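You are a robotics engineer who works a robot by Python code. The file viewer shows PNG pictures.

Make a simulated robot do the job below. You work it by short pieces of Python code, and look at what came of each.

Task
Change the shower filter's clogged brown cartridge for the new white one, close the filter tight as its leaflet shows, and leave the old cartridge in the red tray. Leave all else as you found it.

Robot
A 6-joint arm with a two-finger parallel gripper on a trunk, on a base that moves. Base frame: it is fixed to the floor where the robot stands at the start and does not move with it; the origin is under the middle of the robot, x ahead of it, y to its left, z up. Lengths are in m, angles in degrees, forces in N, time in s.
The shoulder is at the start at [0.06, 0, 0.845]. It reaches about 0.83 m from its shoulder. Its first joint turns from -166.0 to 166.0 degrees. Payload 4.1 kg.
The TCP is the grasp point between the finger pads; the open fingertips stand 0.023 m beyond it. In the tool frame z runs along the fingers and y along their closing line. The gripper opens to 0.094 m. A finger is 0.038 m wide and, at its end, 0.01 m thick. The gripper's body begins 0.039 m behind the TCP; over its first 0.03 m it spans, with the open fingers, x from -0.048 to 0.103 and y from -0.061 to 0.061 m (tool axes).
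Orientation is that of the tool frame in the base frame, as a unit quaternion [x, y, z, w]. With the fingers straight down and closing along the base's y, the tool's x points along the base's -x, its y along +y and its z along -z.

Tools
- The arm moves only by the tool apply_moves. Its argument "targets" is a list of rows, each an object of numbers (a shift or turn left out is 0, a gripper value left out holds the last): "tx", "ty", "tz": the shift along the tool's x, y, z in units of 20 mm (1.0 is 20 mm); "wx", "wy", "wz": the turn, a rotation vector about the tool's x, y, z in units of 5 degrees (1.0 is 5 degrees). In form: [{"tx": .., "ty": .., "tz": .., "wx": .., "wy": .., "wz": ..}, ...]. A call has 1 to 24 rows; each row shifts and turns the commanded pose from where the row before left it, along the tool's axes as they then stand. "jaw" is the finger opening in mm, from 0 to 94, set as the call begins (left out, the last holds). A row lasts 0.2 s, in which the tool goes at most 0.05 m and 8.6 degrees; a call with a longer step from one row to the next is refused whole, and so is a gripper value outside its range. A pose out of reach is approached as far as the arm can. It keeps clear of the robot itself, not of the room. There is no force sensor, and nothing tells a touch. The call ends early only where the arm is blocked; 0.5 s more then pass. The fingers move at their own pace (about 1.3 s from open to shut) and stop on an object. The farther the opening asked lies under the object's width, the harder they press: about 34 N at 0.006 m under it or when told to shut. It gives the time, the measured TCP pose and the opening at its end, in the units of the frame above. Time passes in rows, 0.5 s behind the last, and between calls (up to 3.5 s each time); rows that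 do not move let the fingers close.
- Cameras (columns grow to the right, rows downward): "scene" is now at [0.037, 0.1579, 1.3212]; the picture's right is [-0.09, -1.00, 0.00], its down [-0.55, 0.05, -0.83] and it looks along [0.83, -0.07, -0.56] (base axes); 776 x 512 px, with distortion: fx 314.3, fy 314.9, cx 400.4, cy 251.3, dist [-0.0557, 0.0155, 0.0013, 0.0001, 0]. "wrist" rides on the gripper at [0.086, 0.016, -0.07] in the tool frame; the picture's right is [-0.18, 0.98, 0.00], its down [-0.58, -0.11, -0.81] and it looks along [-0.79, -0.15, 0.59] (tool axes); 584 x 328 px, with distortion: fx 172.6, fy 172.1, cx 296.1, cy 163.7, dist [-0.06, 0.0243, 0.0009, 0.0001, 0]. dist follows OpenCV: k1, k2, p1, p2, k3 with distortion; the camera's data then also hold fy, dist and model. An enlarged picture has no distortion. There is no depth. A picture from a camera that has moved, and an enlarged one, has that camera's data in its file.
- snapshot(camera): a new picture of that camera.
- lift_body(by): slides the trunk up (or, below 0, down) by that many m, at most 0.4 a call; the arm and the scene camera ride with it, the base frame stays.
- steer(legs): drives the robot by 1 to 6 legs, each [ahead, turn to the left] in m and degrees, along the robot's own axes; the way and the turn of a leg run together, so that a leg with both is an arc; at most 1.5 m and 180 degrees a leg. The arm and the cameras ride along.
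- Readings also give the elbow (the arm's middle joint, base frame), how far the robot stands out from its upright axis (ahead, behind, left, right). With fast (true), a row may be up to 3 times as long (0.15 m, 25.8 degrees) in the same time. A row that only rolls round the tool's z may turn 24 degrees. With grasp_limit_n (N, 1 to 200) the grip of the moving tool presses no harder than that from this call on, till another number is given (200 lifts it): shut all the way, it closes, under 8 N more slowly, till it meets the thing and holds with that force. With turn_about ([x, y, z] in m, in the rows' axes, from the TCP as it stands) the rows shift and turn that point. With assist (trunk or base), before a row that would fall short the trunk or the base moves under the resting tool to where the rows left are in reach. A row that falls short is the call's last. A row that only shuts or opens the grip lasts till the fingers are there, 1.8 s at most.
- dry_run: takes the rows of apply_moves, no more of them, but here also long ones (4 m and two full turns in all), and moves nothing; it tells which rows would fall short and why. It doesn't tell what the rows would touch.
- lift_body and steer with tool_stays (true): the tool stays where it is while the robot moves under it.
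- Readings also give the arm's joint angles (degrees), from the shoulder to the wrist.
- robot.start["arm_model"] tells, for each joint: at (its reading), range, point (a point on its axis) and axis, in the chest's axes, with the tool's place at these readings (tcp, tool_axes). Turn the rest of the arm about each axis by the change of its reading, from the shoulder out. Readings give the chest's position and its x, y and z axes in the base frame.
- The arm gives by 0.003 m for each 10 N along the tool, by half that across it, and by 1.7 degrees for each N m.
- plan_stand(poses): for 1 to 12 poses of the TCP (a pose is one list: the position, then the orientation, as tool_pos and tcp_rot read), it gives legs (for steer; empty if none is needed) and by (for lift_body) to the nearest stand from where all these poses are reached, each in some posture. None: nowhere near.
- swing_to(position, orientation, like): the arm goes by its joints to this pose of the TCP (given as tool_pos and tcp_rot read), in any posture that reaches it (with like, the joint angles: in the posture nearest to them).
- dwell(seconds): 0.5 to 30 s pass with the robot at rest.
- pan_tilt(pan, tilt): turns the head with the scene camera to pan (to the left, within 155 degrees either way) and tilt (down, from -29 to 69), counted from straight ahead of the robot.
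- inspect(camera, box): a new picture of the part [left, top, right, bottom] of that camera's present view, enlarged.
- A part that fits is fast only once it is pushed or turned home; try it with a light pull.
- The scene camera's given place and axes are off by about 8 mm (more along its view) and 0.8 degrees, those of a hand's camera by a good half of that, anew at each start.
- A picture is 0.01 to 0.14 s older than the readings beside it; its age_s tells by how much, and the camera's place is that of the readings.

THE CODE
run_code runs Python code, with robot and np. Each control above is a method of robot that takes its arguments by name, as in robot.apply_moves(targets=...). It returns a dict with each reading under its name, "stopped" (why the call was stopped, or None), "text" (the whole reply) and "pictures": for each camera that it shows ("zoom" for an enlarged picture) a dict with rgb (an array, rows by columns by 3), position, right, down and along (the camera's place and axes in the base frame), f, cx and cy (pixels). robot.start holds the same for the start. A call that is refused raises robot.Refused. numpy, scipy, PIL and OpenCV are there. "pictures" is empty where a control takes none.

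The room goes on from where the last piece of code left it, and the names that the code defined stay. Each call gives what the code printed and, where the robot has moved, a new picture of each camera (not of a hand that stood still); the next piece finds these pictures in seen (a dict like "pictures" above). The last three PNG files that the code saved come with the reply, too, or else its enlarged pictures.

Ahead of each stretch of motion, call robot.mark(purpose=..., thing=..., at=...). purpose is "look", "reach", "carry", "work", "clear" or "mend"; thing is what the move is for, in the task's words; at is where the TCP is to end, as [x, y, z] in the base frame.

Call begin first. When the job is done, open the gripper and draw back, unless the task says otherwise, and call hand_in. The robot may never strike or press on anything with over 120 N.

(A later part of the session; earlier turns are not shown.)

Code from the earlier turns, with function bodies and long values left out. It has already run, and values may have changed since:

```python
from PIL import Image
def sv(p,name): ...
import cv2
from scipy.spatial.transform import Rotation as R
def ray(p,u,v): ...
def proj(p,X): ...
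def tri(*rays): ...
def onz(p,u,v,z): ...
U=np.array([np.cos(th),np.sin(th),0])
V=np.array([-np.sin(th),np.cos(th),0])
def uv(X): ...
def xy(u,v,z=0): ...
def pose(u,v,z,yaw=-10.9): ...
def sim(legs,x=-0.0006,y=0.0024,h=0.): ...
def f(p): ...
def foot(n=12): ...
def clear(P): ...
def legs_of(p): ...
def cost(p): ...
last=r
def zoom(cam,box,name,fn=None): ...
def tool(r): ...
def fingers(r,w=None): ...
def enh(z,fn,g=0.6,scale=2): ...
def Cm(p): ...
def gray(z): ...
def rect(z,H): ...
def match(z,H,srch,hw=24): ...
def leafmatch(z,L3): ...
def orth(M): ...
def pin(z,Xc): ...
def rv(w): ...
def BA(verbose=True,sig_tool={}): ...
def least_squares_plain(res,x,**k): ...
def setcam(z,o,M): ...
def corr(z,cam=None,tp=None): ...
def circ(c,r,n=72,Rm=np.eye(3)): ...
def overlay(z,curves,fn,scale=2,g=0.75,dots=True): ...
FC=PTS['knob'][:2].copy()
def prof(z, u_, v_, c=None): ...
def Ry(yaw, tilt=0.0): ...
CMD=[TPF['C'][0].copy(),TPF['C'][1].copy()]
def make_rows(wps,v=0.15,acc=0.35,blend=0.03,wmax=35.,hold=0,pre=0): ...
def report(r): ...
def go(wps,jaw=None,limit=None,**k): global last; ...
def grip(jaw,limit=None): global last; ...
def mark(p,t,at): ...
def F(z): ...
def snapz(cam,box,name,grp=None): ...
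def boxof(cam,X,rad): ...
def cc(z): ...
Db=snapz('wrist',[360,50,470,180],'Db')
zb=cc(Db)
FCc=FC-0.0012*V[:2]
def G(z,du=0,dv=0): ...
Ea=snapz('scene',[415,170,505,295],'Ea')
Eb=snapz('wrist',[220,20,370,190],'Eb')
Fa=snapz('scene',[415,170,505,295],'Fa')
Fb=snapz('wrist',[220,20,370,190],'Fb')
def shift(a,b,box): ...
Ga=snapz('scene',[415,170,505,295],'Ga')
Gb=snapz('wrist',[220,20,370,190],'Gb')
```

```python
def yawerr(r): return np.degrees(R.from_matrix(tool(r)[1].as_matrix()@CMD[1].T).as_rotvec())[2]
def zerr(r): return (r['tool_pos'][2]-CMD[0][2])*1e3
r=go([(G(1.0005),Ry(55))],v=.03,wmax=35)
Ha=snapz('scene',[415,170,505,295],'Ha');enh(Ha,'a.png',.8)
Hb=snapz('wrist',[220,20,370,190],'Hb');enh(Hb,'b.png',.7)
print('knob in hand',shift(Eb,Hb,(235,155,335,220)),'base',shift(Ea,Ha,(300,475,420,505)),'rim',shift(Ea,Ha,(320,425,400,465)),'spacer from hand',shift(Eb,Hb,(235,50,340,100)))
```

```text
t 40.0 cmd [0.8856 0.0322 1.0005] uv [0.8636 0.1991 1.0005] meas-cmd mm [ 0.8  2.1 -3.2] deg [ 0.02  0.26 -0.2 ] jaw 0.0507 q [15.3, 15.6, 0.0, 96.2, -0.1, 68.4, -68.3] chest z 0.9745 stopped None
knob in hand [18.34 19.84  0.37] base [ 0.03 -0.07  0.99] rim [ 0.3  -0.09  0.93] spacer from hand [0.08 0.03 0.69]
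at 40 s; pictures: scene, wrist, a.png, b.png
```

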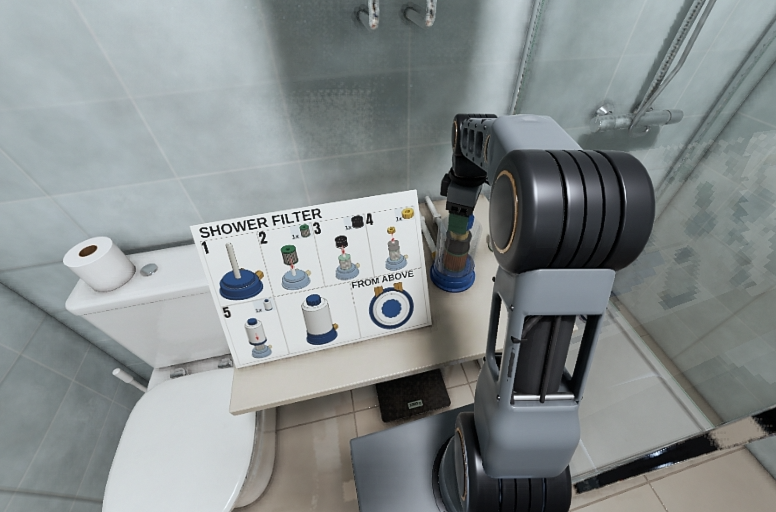

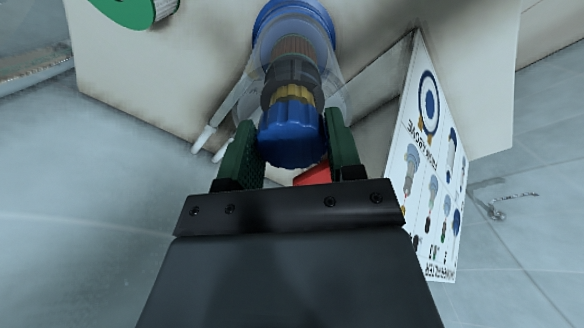

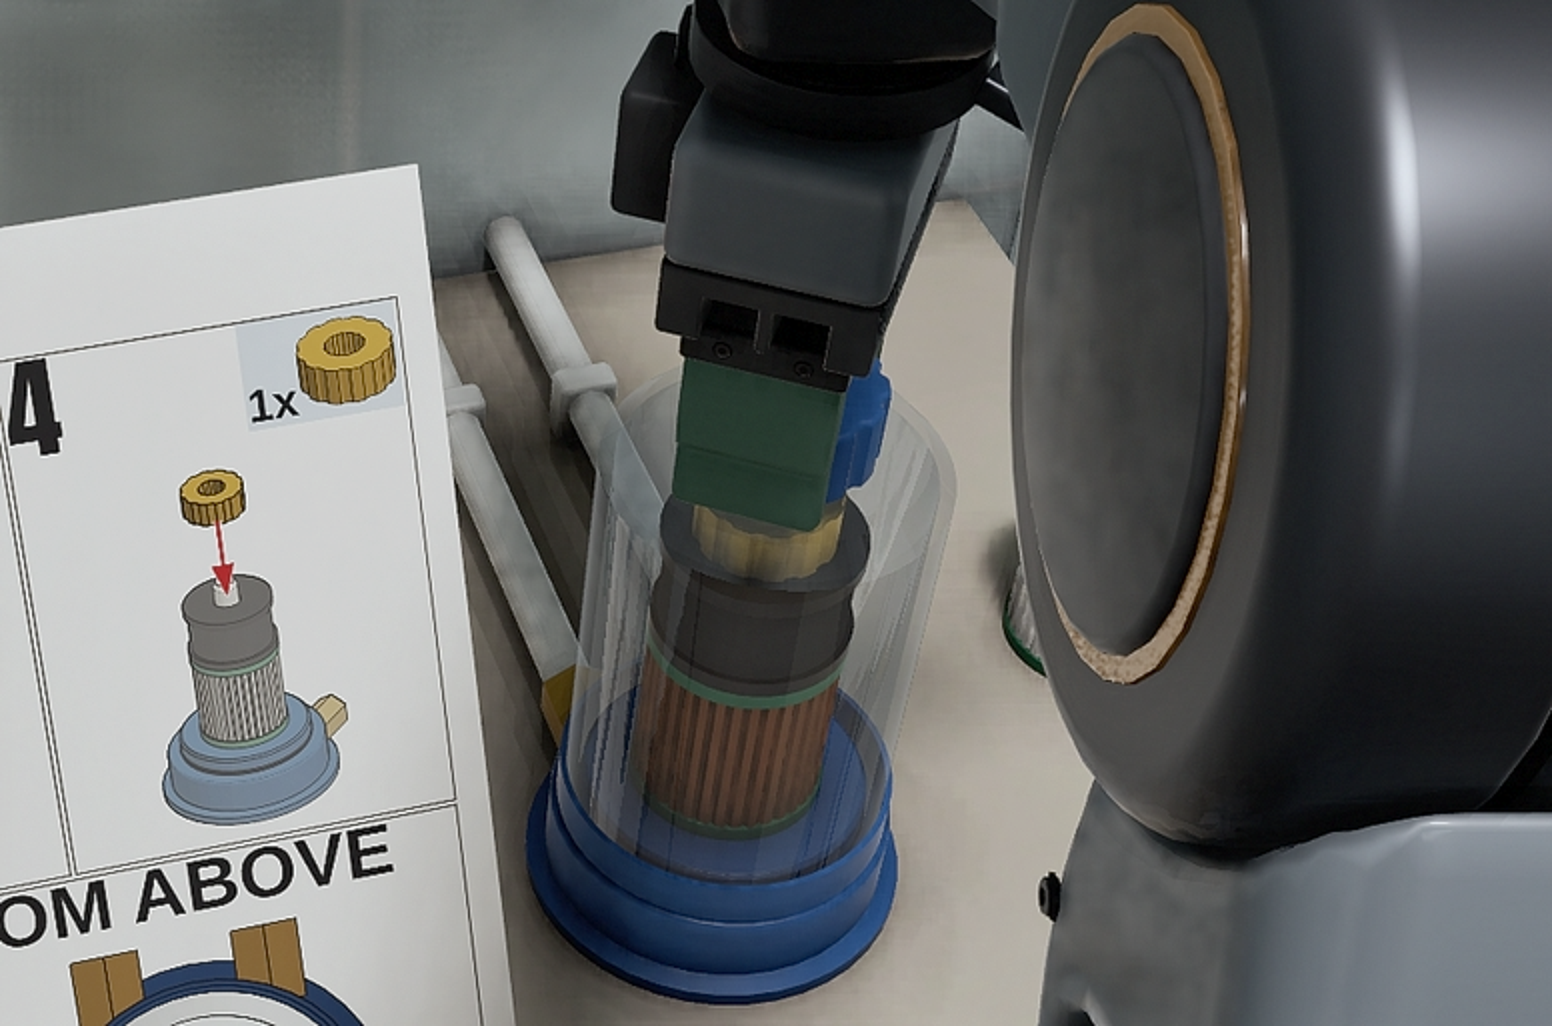

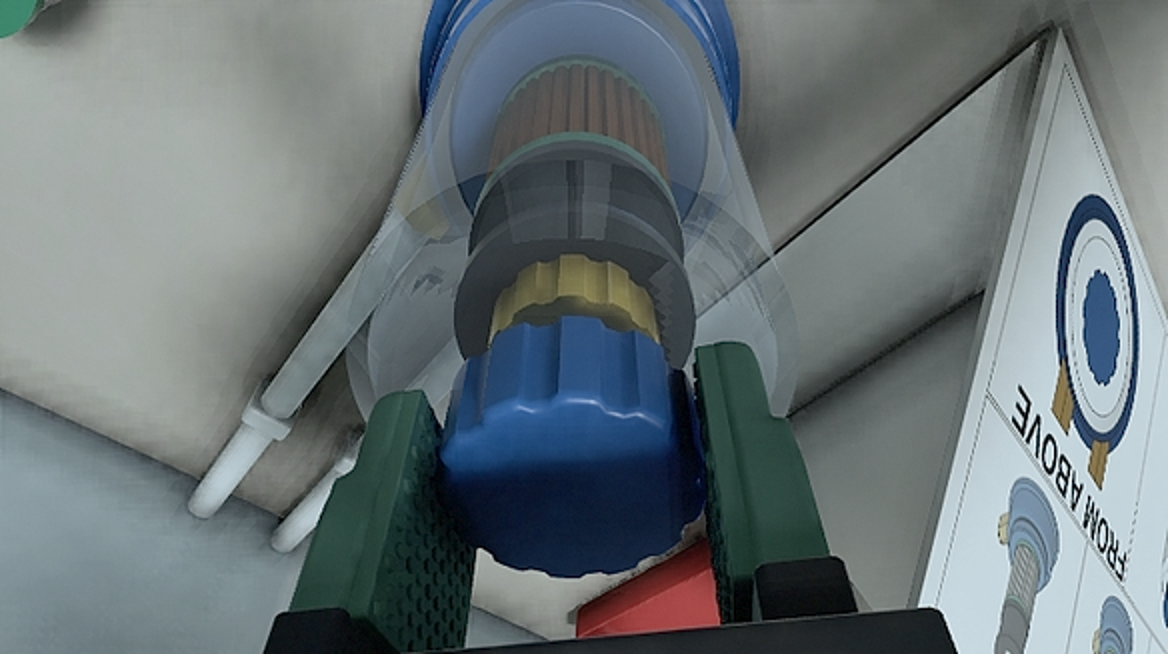

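```python
for yw in (95,130):
    r=go([(G(1.0015),Ry(yw))],v=.03,wmax=35)
    Ia=snapz('scene',[415,170,505,295],'Ia');Ib=snapz('wrist',[220,20,370,190],'Ib')
    s=shift(Eb,Ib,(235,50,340,100))
    print(yw,'rim',shift(Ea,Ia,(320,425,400,465)),'spacer from hand',s)
    if r['stopped'] or zerr(r)>-2.5 or abs(yawerr(r))>1.5 or abs(s[1])>1.5: break
enh(Ia,'a.png',.8);enh(Ib,'b.png',.7)
```

```text
t 41.7 cmd [0.8856 0.0322 1.0015] uv [0.8636 0.1991 1.0015] meas-cmd mm [-0.6  2.1 -3.6] deg [ 0.41  0.06 -0.01] jaw 0.0507 q [15.5, 15.4, 0.0, 96.3, 0.4, 68.4, -108.8] chest z 0.9766 stopped None
95 rim [ 0.77 -0.13  0.89] spacer from hand [-14.12   0.37   0.68]
t 43.2 cmd [0.8856 0.0322 1.0015] uv [0.8636 0.1991 1.0015] meas-cmd mm [-2.   2.2 -3.3] deg [ 0.33  0.34 -0.03] jaw 0.0507 q [15.4, 15.4, 0.0, 96.3, 0.2, 68.7, -143.7] chest z 0.9766 stopped None
130 rim [-0.35 -0.22  0.84] spacer from hand [-15.98  -0.4    0.68]
at 43 s; pictures: scene, wrist, a.png, b.png
```

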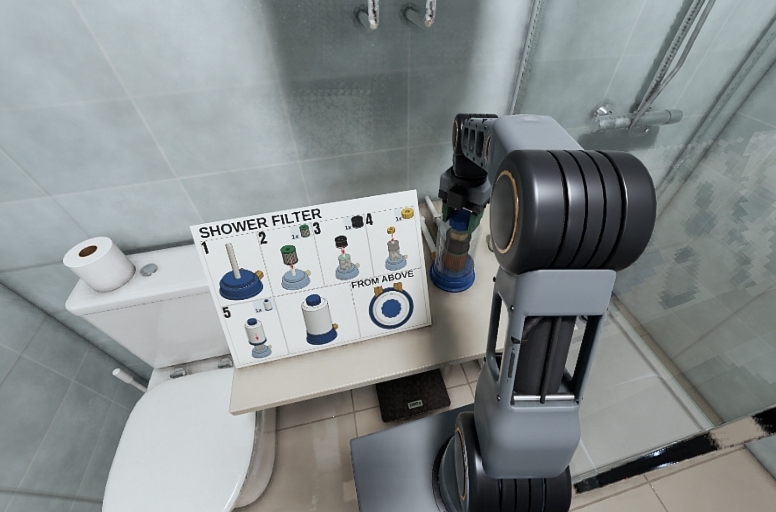

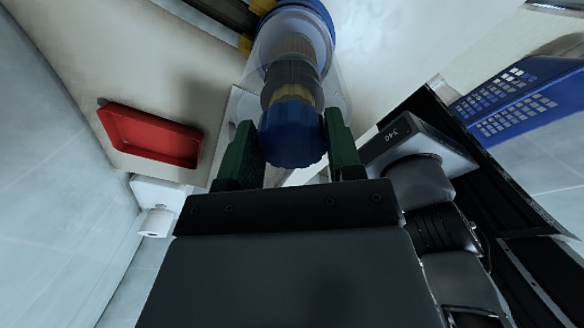

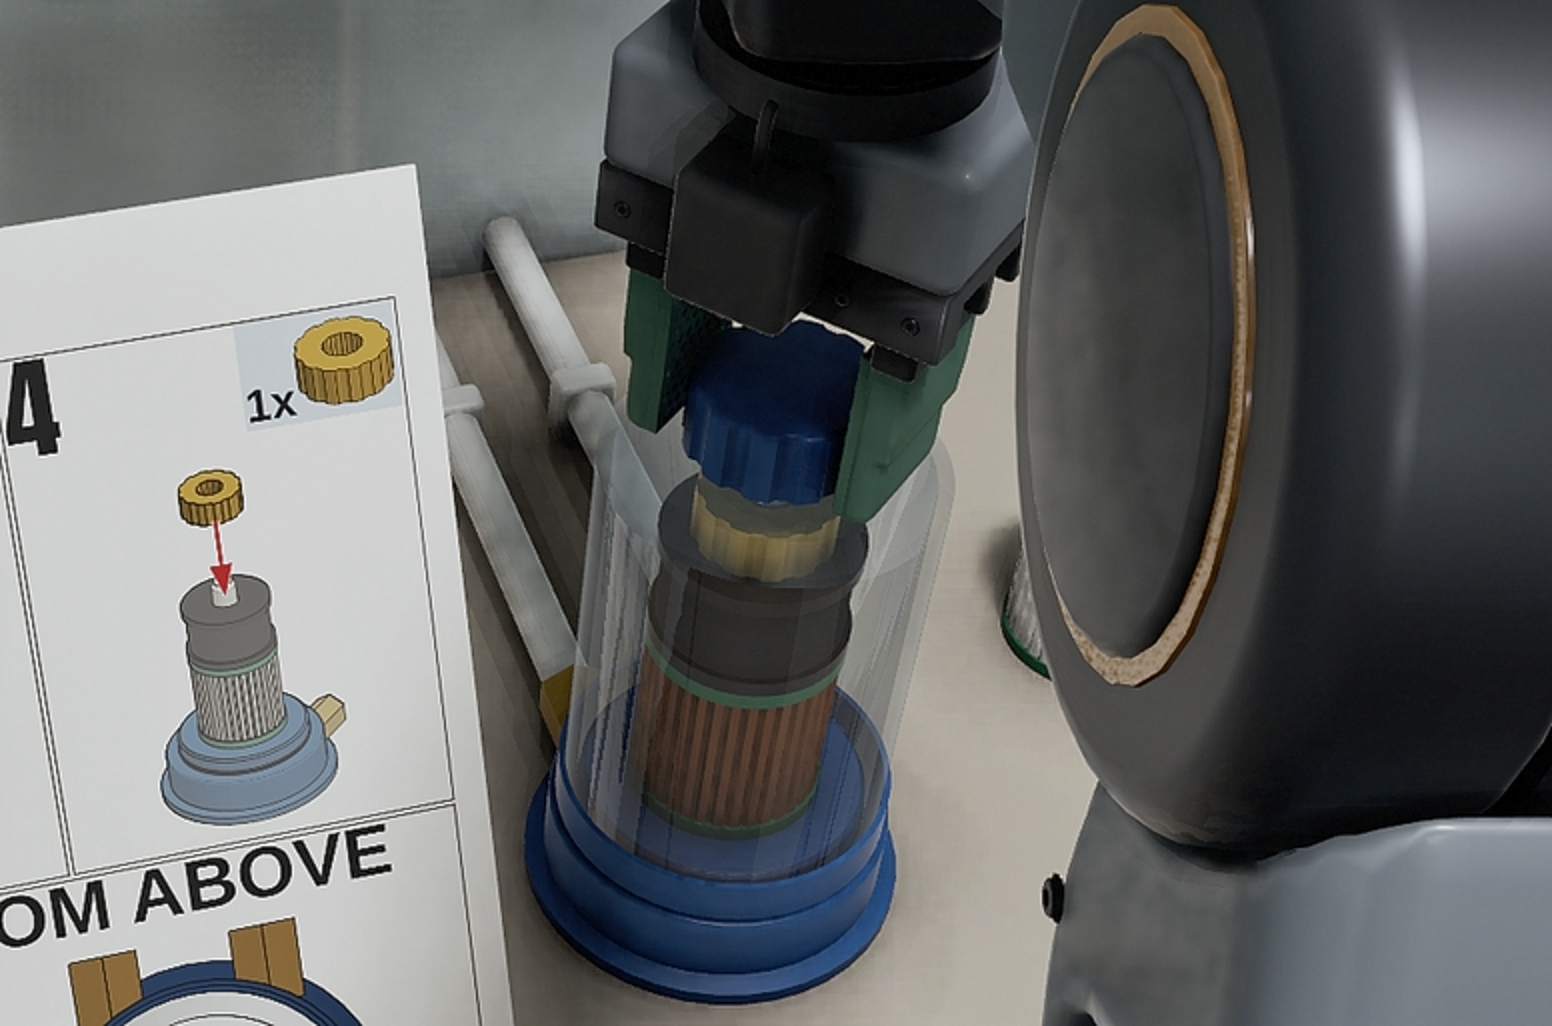

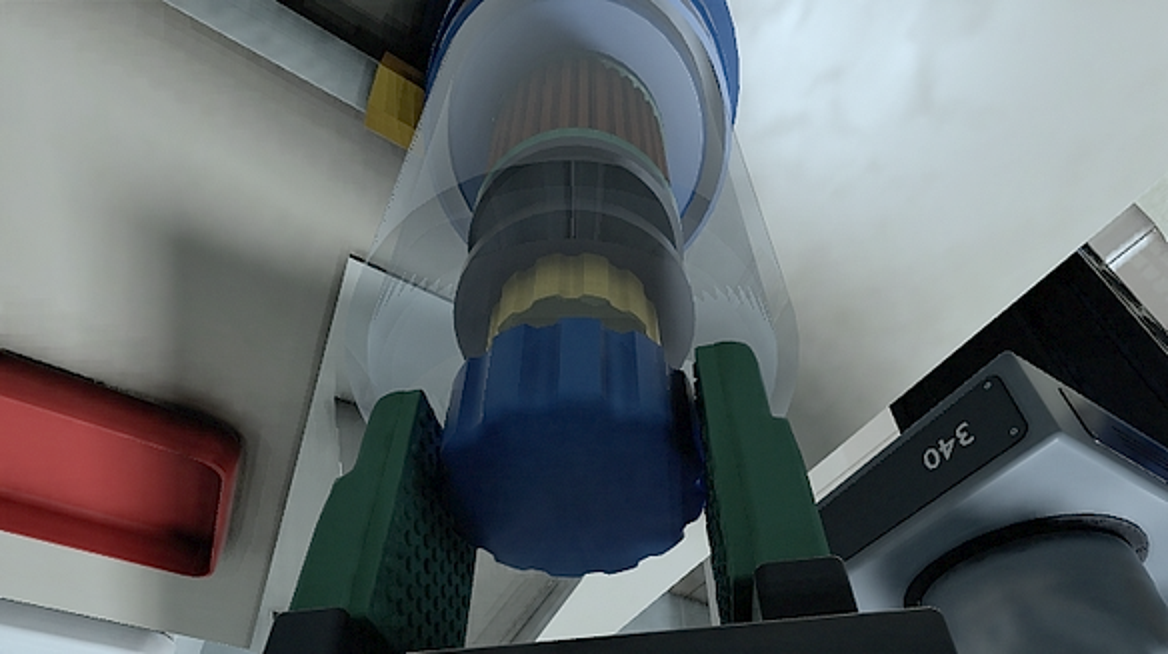

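```python
for nm,b in [('Fa',Fa),('Ga',Ga),('Ha',Ha),('Ia',Ia)]:
    print(nm,'leaflet',shift(Ea,b,(120,150,205,215)),'base',shift(Ea,b,(300,480,420,505)),'seam',shift(Ea,b,(315,450,410,470)),'rimtop',shift(Ea,b,(315,425,410,448)))
It=snapz('wrist',[85,85,235,185],'It');enh(It,'b.png',.8)
A=np.concatenate([cv2.resize(x['rgb'][380:510,255:460],None,fx=4,fy=4,interpolation=cv2.INTER_CUBIC) for x in (Ea,Ia)],1)
Image.fromarray((255*(A/255.)**.7).astype(np.uint8)).save('a.png')
```

```text
Fa leaflet [-0.12  0.01  0.98] base [0.24 0.14 0.99] seam [-0.11  0.08  0.98] rimtop [0.1  0.09 0.98]
Ga leaflet [0.01 0.2  0.97] base [0.42 0.25 0.98] seam [-0.24  0.2   0.93] rimtop [0.1  0.14 0.97]
Ha leaflet [ 0.35 -0.14  0.92] base [ 0.03 -0.07  0.99] seam [ 0.51 -0.01  0.95] rimtop [-0.09 -0.42  0.93]
Ia leaflet [-0.71 -0.11  0.94] base [-0.89 -0.13  0.99] seam [-0.01 -0.09  0.89] rimtop [-0.49 -1.25  0.91]
at 43 s; pictures: b.png, a.png
```

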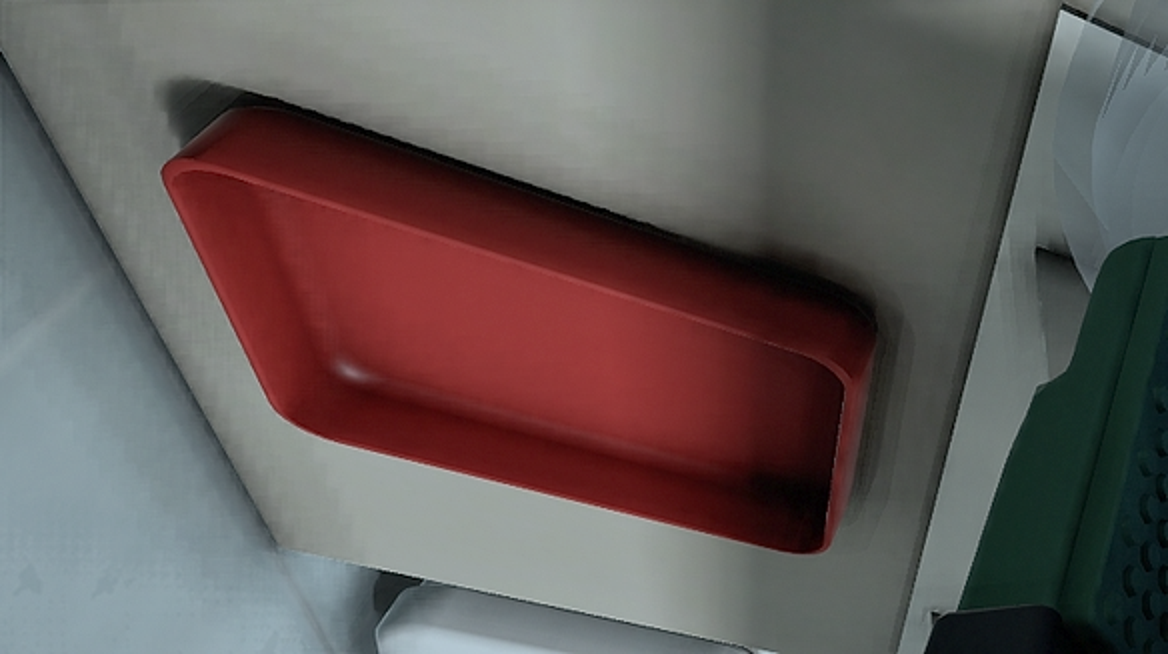

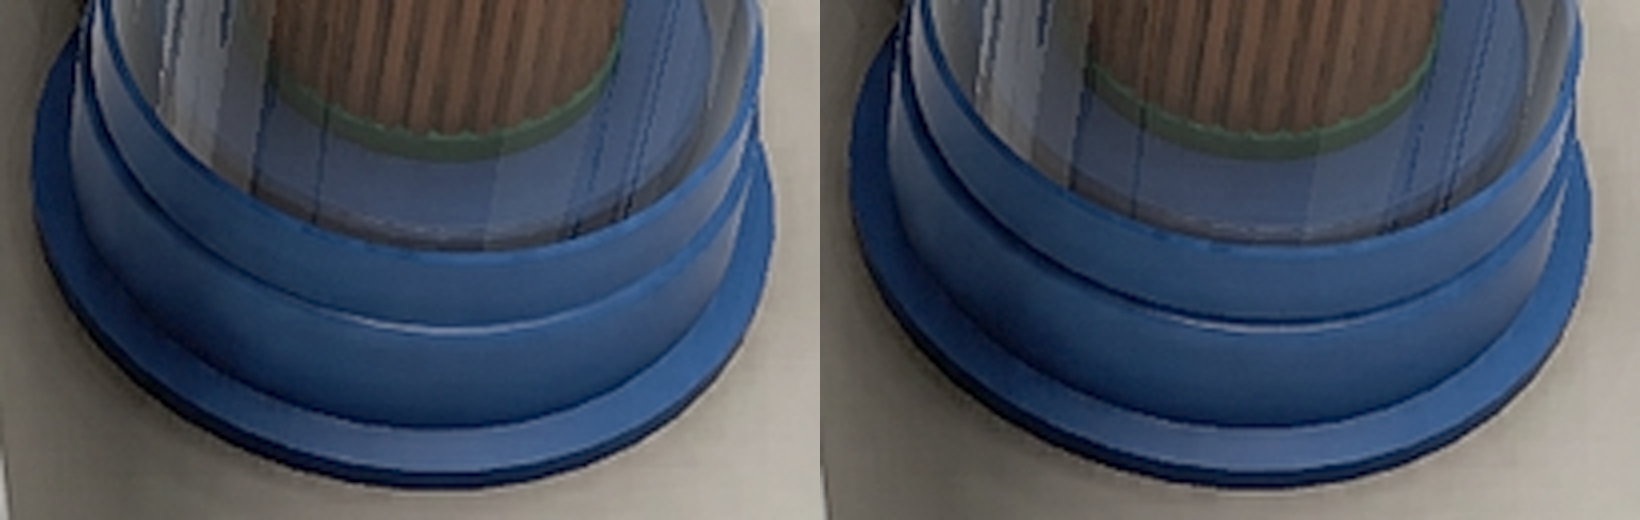

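```python
zz=corr(Ea);q=proj(zz,[F(.844)-.05*U+.025*V,F(.845)-.05*U+.025*V]);print('px per mm',q[1]-q[0])
r=go([(G(.9995,du=-.0008,dv=.0004),Ry(154))],v=.03,wmax=45)
Ja=snapz('scene',[415,170,505,295],'Ja');print('base',shift(Ea,Ja,(300,480,420,505)),'rimtop',shift(Ea,Ja,(315,425,410,448)))
grip(66)
Jb=snapz('wrist',[245,60,340,180],'Jb')
def roll(yaw0,yaw1,P1=None,rate=90.,acc=200.,jaw=None,limit=None,hold=0):
    # pure roll about the tool axis, with an optional small rise or descent along it
    global last
    D=abs(yaw1-yaw0);vv=min(rate,np.sqrt(acc*D));T=D/vv+vv/acc;N=int(np.ceil(T/.2));ta=vv/acc
    sof=lambda t:(.5*acc*t*t if t<ta else (D-.5*acc*(T-t)**2 if t>T-ta else .5*vv*ta+vv*(t-ta)))/D
    P0=CMD[0].copy();P1=P0 if P1 is None else P1;rows=[];s0=0;Rt=CMD[1].copy()
    for i in range(1,N+1):
        s=sof(T*i/N);t=Rt.T@((P1-P0)*(s-s0))/.02;dy=(yaw1-yaw0)*(s-s0)
        row={'wz':round(-dy/5,5)}
        for k,a in zip(('tx','ty','tz'),t):
            if abs(a)>1e-6: row[k]=round(float(a),5)
        rows.append(row);Rt=Rt@rv([0,0,np.radians(-dy)]);s0=s
    rows+=[dict(tx=0.)]*hold
    kw={}
    if jaw is not None: kw['jaw']=jaw
    if limit is not None: kw['grasp_limit_n']=limit
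    r=robot.apply_moves(targets=rows,**kw);last=r
    if r['stopped']:
        print(r['text']);CMD[0],CMD[1]=np.array(r['tool_pos']),tool(r)[1].as_matrix();return r
    CMD[0],CMD[1]=P1.copy(),Rt;report(r);return r
roll(154,-54)
Kb=snapz('wrist',[245,60,340,180],'Kb')
enh(Jb,'a.png',.6);enh(Kb,'b.png',.6)
```

```text
px per mm [ 0.188  -1.0932]
t 44.3 cmd [0.8849 0.0327 0.9995] uv [0.8628 0.1995 0.9995] meas-cmd mm [-1.7  1.3 -1.1] deg [ 0.18  0.54 -0.19] jaw 0.0507 q [15.5, 15.5, 0.0, 96.2, 0.1, 68.8, -167.5] chest z 0.9766 stopped None
base [-0.66 -0.15  0.98] rimtop [-0.29 -1.46  0.89]
t 45.2 cmd [0.8849 0.0327 0.9995] uv [0.8628 0.1995 0.9995] meas-cmd mm [-0.3  0.3  0.6] deg [-0.04 -0.11 -0.19] jaw 0.0657 q [15.4, 15.4, 0.0, 96.1, 0.0, 68.4, -167.5] chest z 0.9743 stopped None
t 48.3 cmd [0.8849 0.0327 0.9995] uv [0.8628 0.1995 0.9995] meas-cmd mm [-0.3  0.7  0.3] deg [-0.16 -0.04 -0.35] jaw 0.0657 q [15.3, 15.3, 0.0, 96.2, -0.1, 68.4, 40.8] chest z 0.9743 stopped None
at 48 s; pictures: scene, wrist, a.png, b.png
```

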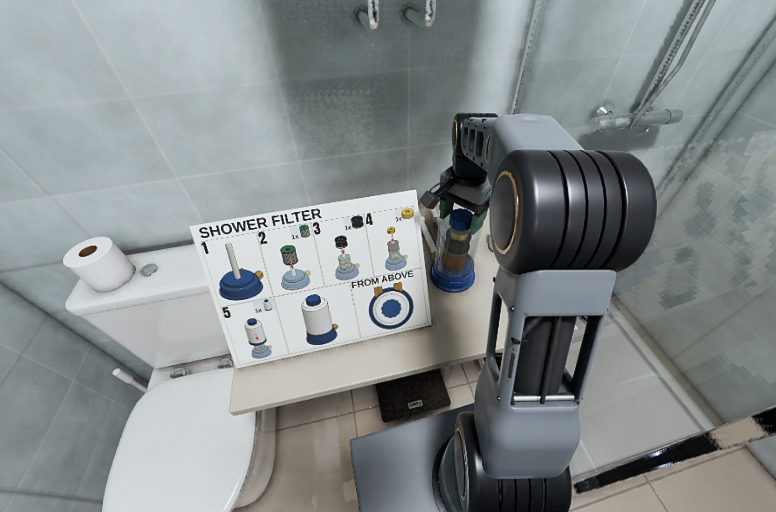

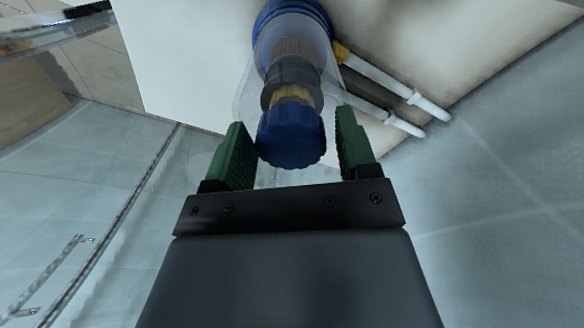

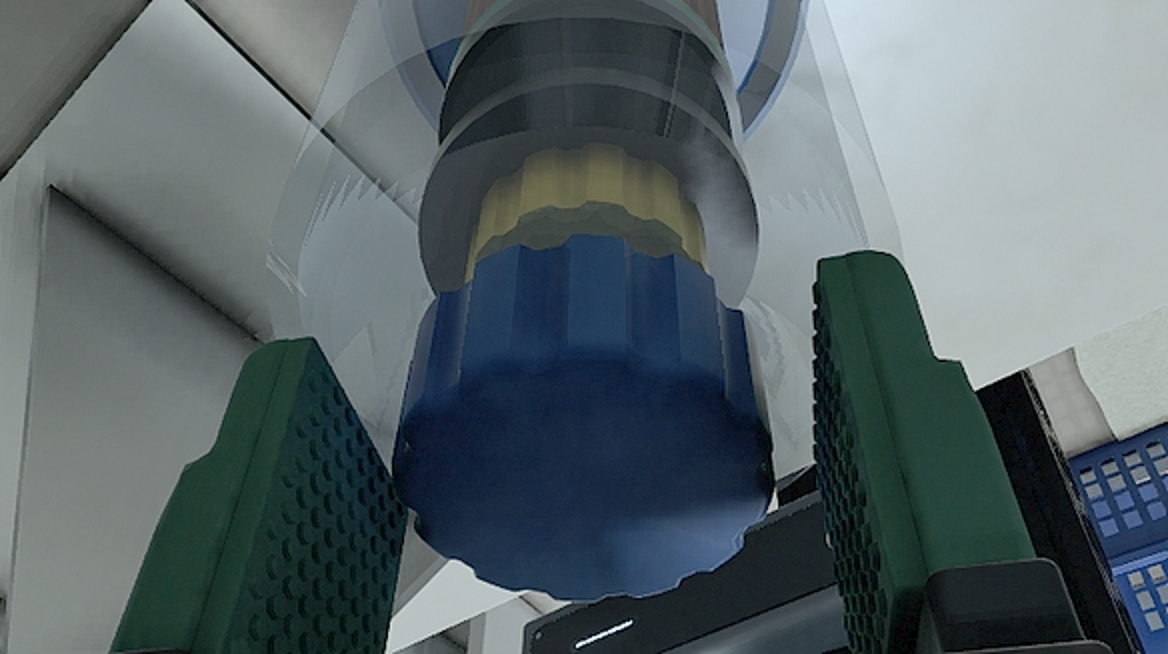

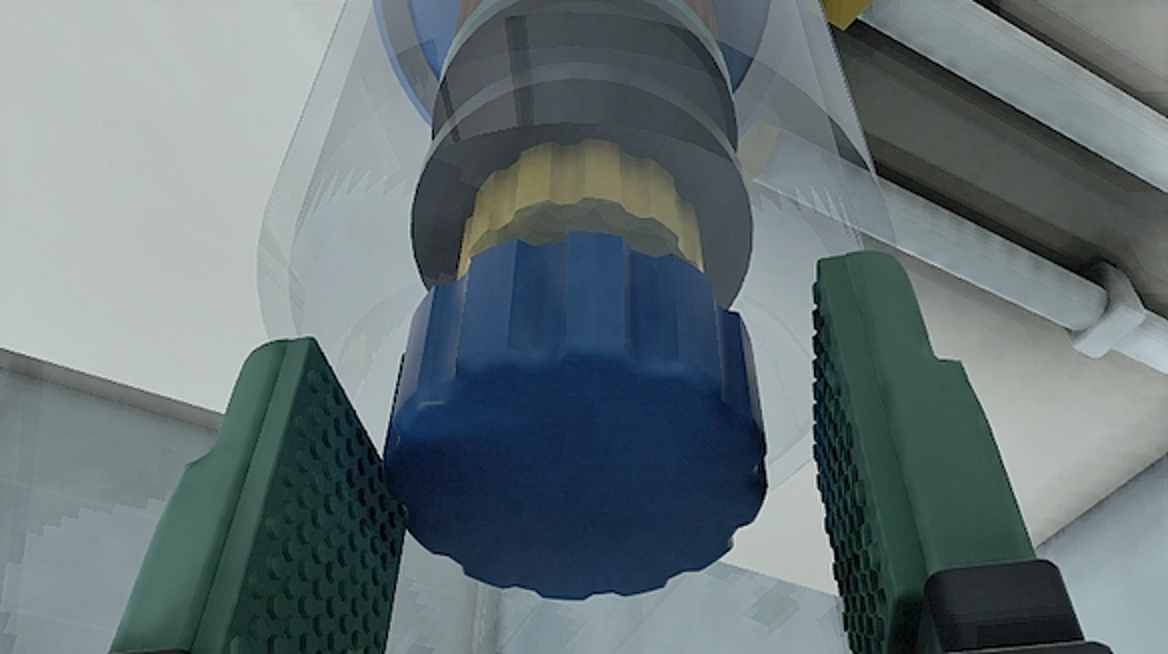

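```python
FCc=FCc+(-.0012*U+.0001*V)[:2]
TURN=154
def rimrise(tag):
    z=snapz('scene',[415,170,505,295],tag);b=shift(Ea,z,(300,480,420,505));t=shift(Ea,z,(315,425,410,448));print('rim rise mm',round((b[1]-t[1])/1.093,2),b,t);return z
def stepgrip(P,jaw,limit=None):
    global last
    t=CMD[1].T@(P-CMD[0])/.02;kw={} if limit is None else {'grasp_limit_n':limit}
    last=robot.apply_moves(targets=[dict(tx=float(t[0]),ty=float(t[1]),tz=float(t[2]))]+[dict(tx=0.)]*2,jaw=jaw,**kw);CMD[0]=P.copy();report(last)
stepgrip(G(.9992),0)
roll(-54,154,G(1.0035),rate=70);TURN+=208
La=rimrise('La');enh(La,'a.png',.8)
```

```text
t 50.1 cmd [0.8845 0.0325 0.9992] uv [0.8624 0.1992 0.9992] meas-cmd mm [-0.3  0.1  0.5] deg [-0.16 -0.04 -0.35] jaw 0.0506 q [15.4, 15.2, 0.0, 96.4, -0.2, 68.2, 40.7] chest z 0.9743 stopped None
t 54.1 cmd [0.8845 0.0325 1.0035] uv [0.8624 0.1992 1.0035] meas-cmd mm [ 0.   1.4 -3.3] deg [0.22 0.29 0.18] jaw 0.0506 q [15.5, 15.2, 0.0, 96.0, 0.1, 69.1, -168.0] chest z 0.9743 stopped None
rim rise mm 2.63 [-0.28  0.03  1.  ] [ 0.11 -2.84  0.81]
at 54 s; pictures: scene, wrist, a.png
```

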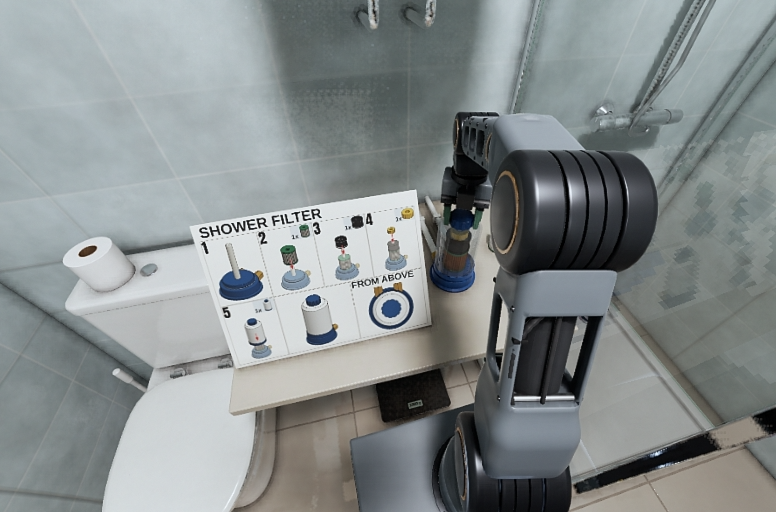

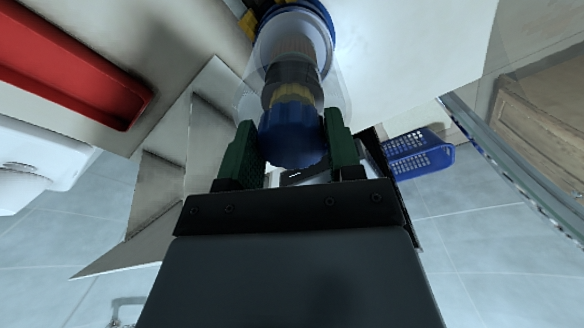

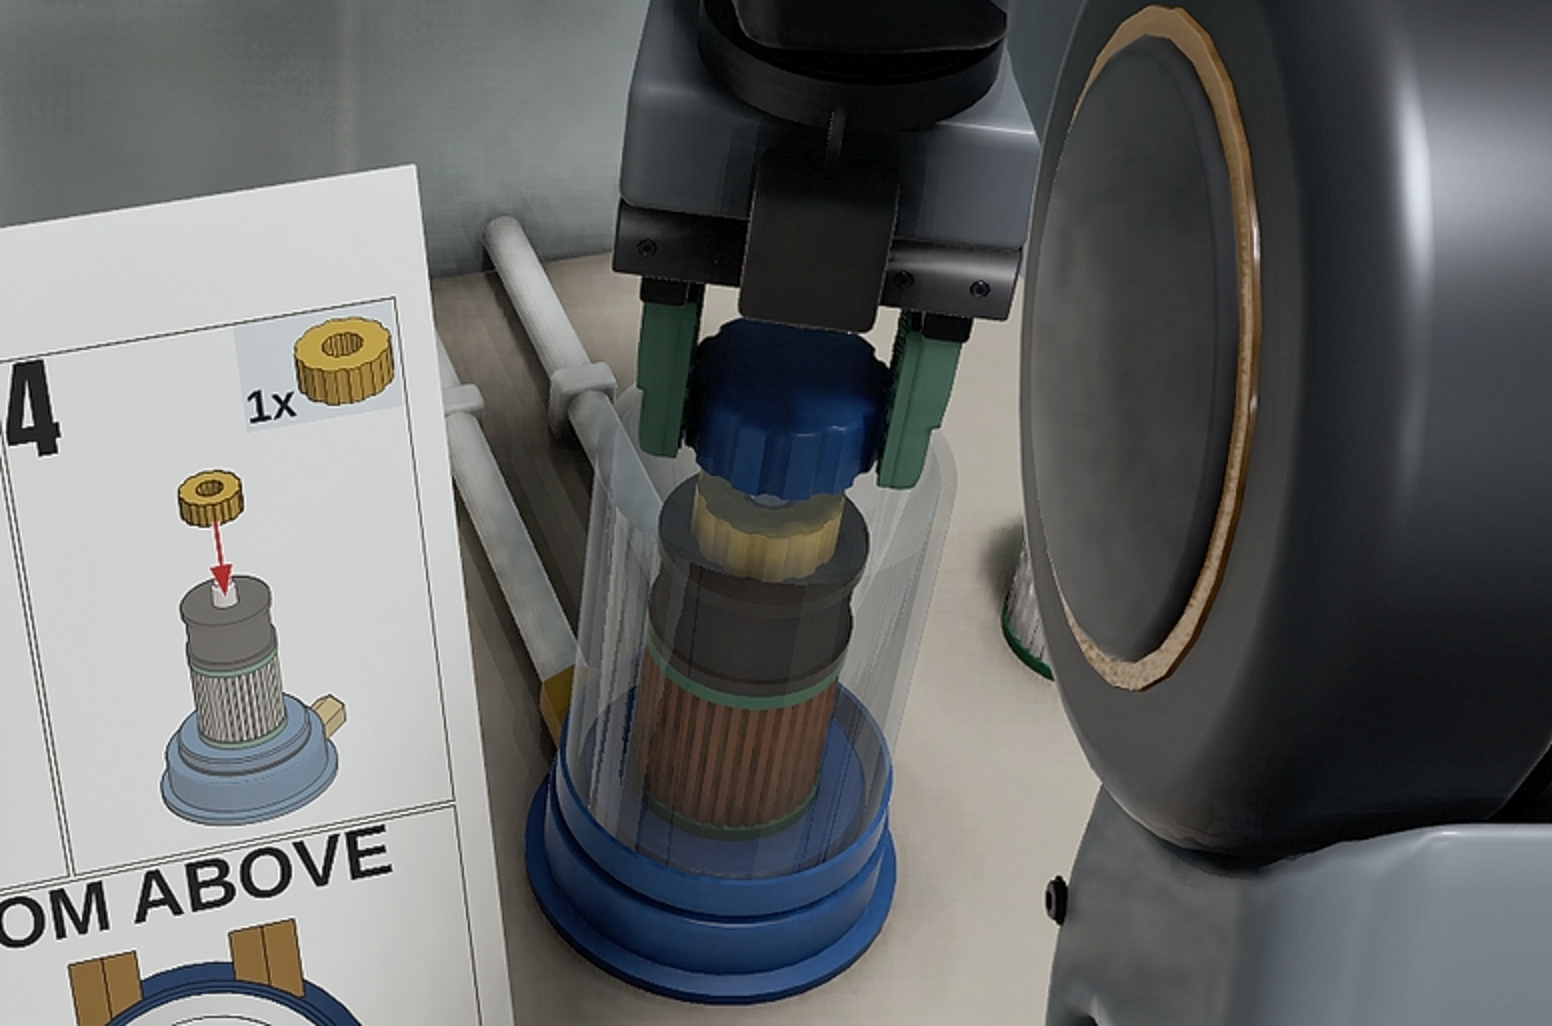

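```python
def openonly(P,jaw):
    global last
    t=CMD[1].T@(P-CMD[0])/.02
    last=robot.apply_moves(targets=[dict(tx=float(t[0]),ty=float(t[1]),tz=float(t[2]))],jaw=jaw);CMD[0]=P.copy();report(last)
openonly(G(1.0005),66)
roll(154,-54)
grip(0)
roll(-54,154,G(1.0052),rate=70);TURN+=208
La=rimrise('La');enh(La,'a.png',.8)
```

```text
t 54.8 cmd [0.8845 0.0325 1.0005] uv [0.8624 0.1992 1.0005] meas-cmd mm [-0.2 -0.7  0.9] deg [ 0.07 -0.14  0.18] jaw 0.0663 q [15.6, 15.2, 0.0, 96.2, 0.1, 68.6, -168.2] chest z 0.9744 stopped None
t 58.1 cmd [0.8845 0.0325 1.0005] uv [0.8624 0.1992 1.0005] meas-cmd mm [-0.3  1.   0.4] deg [-0.04  0.16 -0.35] jaw 0.0663 q [15.4, 15.2, 0.0, 96.2, 0.0, 68.7, 40.7] chest z 0.9743 stopped None
t 59.4 cmd [0.8845 0.0325 1.0005] uv [0.8624 0.1992 1.0005] meas-cmd mm [-0.8  0.9  0.4] deg [ 0.1  -0.06 -0.19] jaw 0.0509 q [15.5, 15.2, 0.0, 96.2, 0.0, 68.5, 40.3] chest z 0.9743 stopped None
t 63.1 cmd [0.8845 0.0325 1.0052] uv [0.8624 0.1992 1.0052] meas-cmd mm [-1.2  1.  -3.4] deg [ 0.04  0.11 -0.08] jaw 0.0509 q [15.4, 15.1, 0.0, 96.0, 0.0, 69.1, -167.5] chest z 0.9743 stopped None
rim rise mm 5.64 [-0.38  0.12  0.99] [ 3.72 -6.04  0.67]
at 63 s; pictures: scene, wrist, a.png
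```

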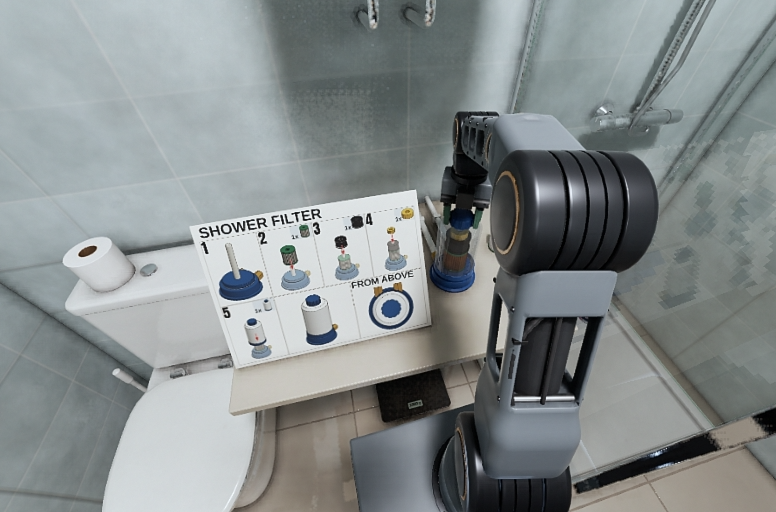

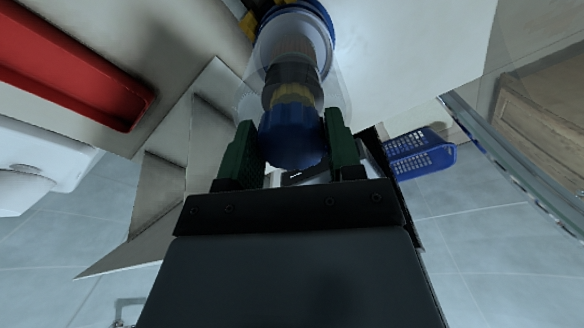

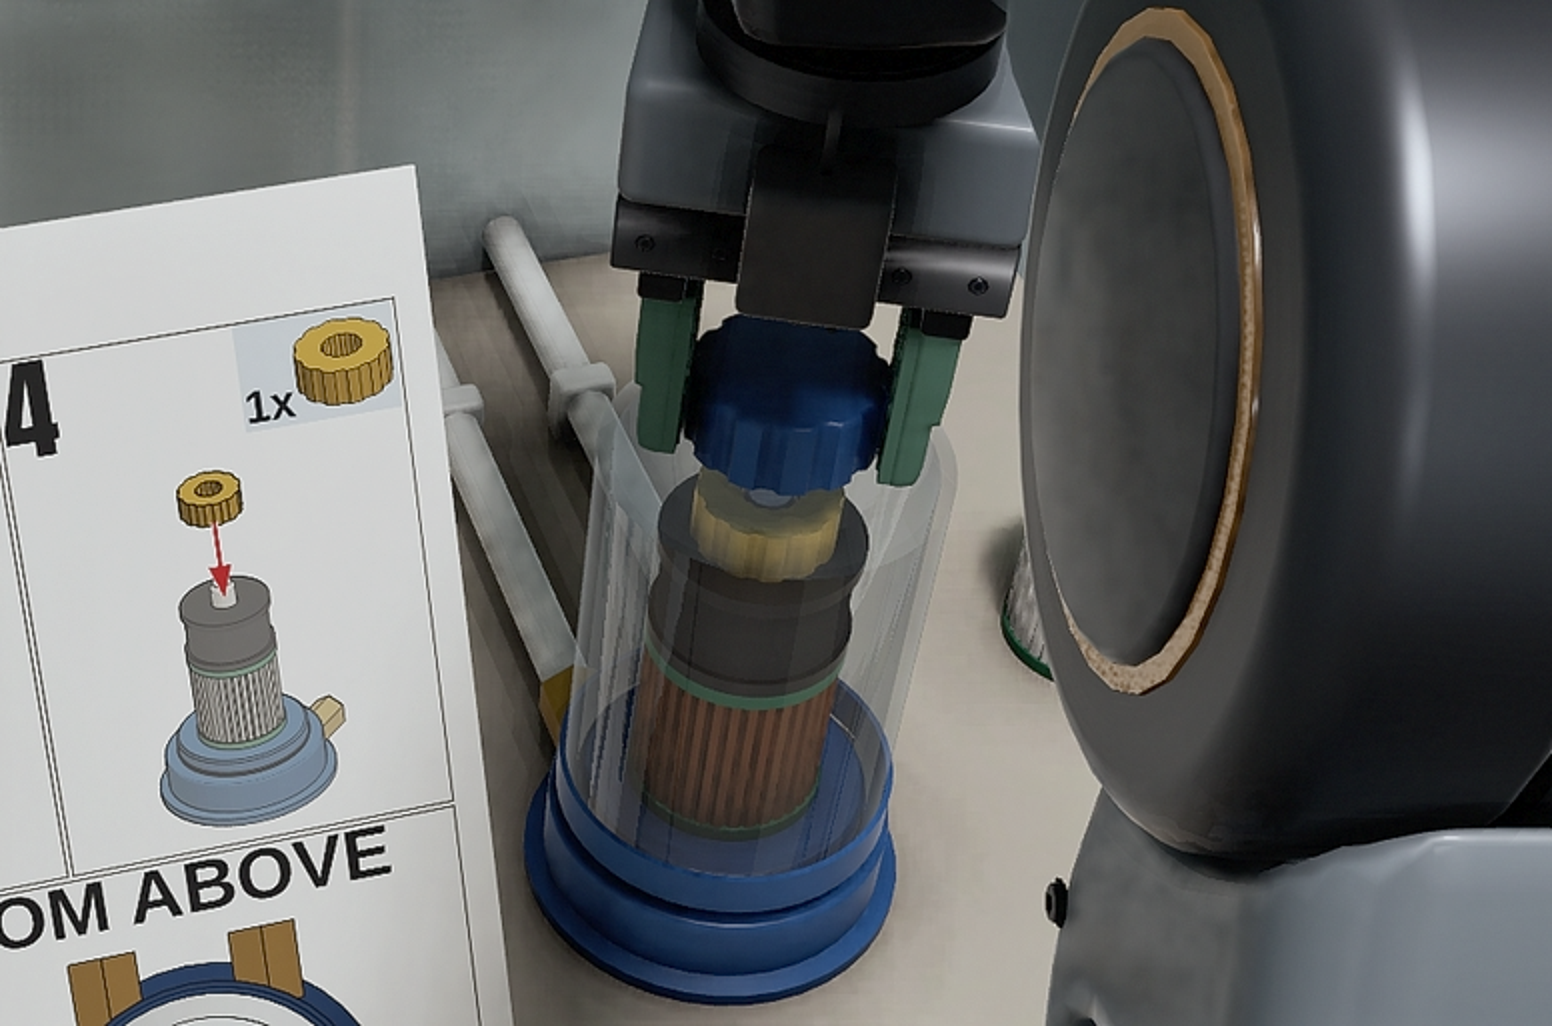

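```python
Lb=snapz('wrist',[220,0,370,190],'Lb');enh(Lb,'b.png',.6)
A=np.concatenate([cv2.resize(x['rgb'][320:510,255:460],None,fx=3.8,fy=3.8,interpolation=cv2.INTER_CUBIC) for x in (Ea,La)],1)
Image.fromarray((255*(A/255.)**.6).astype(np.uint8)).save('a.png')
for x in (Ea,Ia,La):
    col=x['rgb'][425:505,358:368].astype(float).mean(1)
    b=col[:,2]-col[:,0];print(b.round().astype(int))
```

```text
[ 29  30  31  32  33  34  36  36  36  35  34  31  28  24  20  14  14  29
  53  67  64  55  50  50  50  49  49  49  48  47  47  46  46  46  47  49
  51  52  55  58  55  52  49  47  46  45  45  45  44  43  43  43  42  42
  41  40  40  39  38  36  34  32  40  46  50  51  52  53  54  54  55  53
  45  28  27  24  16   4  -8 -15]
[ 27  29  30  31  31  32  34  34  34  34  32  29  25  22  20  23  40  59
  65  59  53  52  51  51  50  50  50  50  50  48  47  46  45  44  41  35
  40  43  51  56  55  52  49  47  46  45  45  45  44  44  43  42  42  41
  41  41  40  38  38  36  34  31  41  47  50  51  53  54  55  55  54  51
  42  29  27  24  14   2 -10 -15]
[ 24  26  26  27  27  28  27  26  26  26  26  27  37  54  64  61  54  50
  50  50  49  49  49  49  48  48  48  48  47  45  39  27  25  28  33  37
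  38  41  48  55  55  53  50  48  47  46  45  45  44  44  44  44  43  42
  42  42  40  39  39  38  37  37  42  48  53  54  54  54  54  55  55  54
  47  36  29  25  19   8  -5 -13]
at 63 s; pictures: b.png, a.png
```

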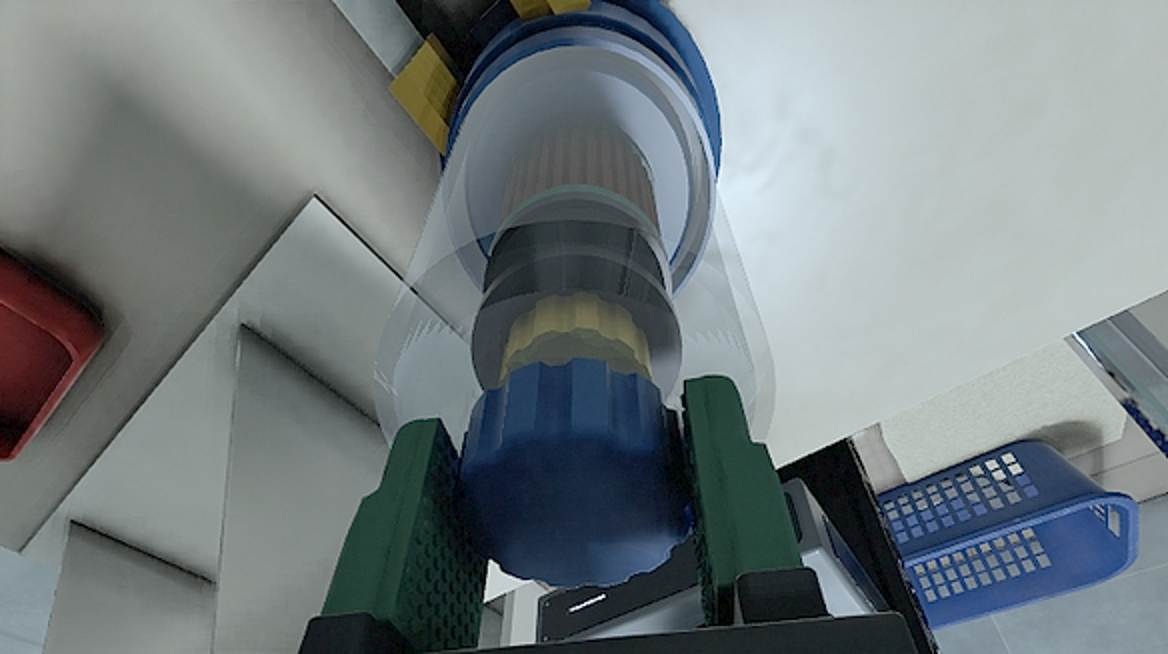

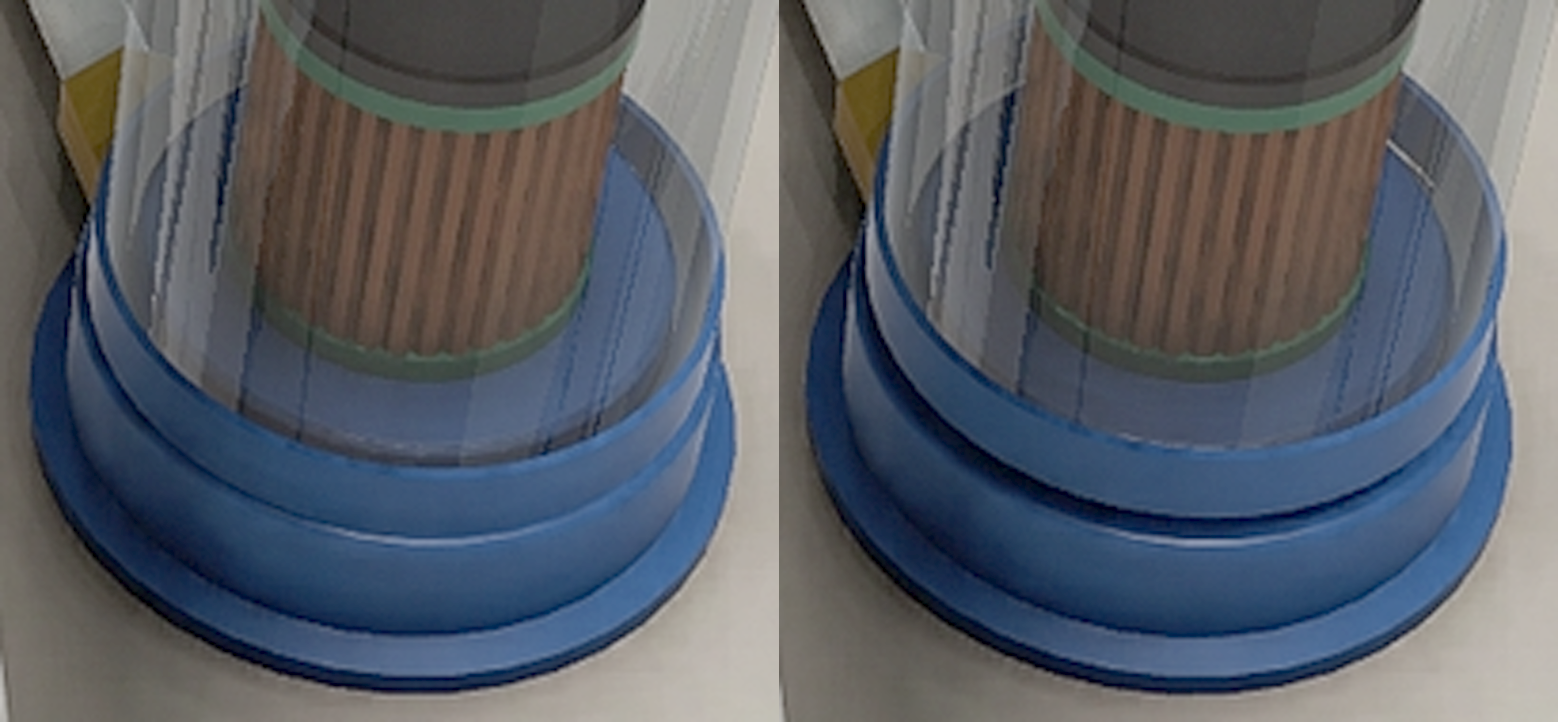

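```python
def rimedge(z):
    col=z['rgb'][415:505,358:368].astype(float).mean(1);b=col[:,2]-col[:,0]
    g=np.diff(b);i=np.argmax(g[:35]);w=np.clip(g[max(0,i-2):i+3],0,None);top=(np.arange(max(0,i-2),i+3)*w).sum()/w.sum()
    g2=-g[84:];base=84+(np.arange(len(g2))*np.clip(g2,0,None)).sum()/np.clip(g2,0,None).sum()
    return top,base
E0=rimedge(Ea)
def rimrise(tag):
    z=snapz('scene',[415,170,505,295],tag);b=shift(Ea,z,(300,480,420,505));t=rimedge(z)[0]
    print('rim rise mm',round((E0[0]-t+b[1])/1.093,2));return z
openonly(G(1.002),66)
roll(154,-54)
grip(0)
roll(-54,154,G(1.0070),rate=70);TURN+=208
La=rimrise('La');enh(La,'a.png',.8);print(TURN)
```

```text
t 64.0 cmd [0.8845 0.0325 1.002 ] uv [0.8624 0.1992 1.002 ] meas-cmd mm [-1.   1.1  0.1] deg [ 0.04  0.11 -0.08] jaw 0.0658 q [15.4, 15.2, 0.0, 95.9, 0.0, 69.1, -167.5] chest z 0.9744 stopped None
t 67.2 cmd [0.8845 0.0325 1.002 ] uv [0.8624 0.1992 1.002 ] meas-cmd mm [-2.  -0.5 -0.3] deg [ 0.1  -0.06 -0.1 ] jaw 0.0658 q [15.6, 15.0, 0.0, 96.3, 0.1, 68.7, 40.2] chest z 0.9743 stopped None
t 68.7 cmd [0.8845 0.0325 1.002 ] uv [0.8624 0.1992 1.002 ] meas-cmd mm [-0.4 -0.1  0.7] deg [ 0.1  -0.06 -0.1 ] jaw 0.0504 q [15.5, 15.1, 0.0, 96.1, 0.1, 68.7, 40.3] chest z 0.9743 stopped None
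t 72.5 cmd [0.8845 0.0325 1.007 ] uv [0.8624 0.1992 1.007 ] meas-cmd mm [-0.2  0.8  0.1] deg [-0.07  0.15  0.28] jaw 0.0504 q [15.5, 15.2, 0.0, 95.3, 0.0, 69.7, -167.9] chest z 0.9743 stopped None
rim rise mm 10.41
778
at 73 s; pictures: scene, wrist, a.png
```

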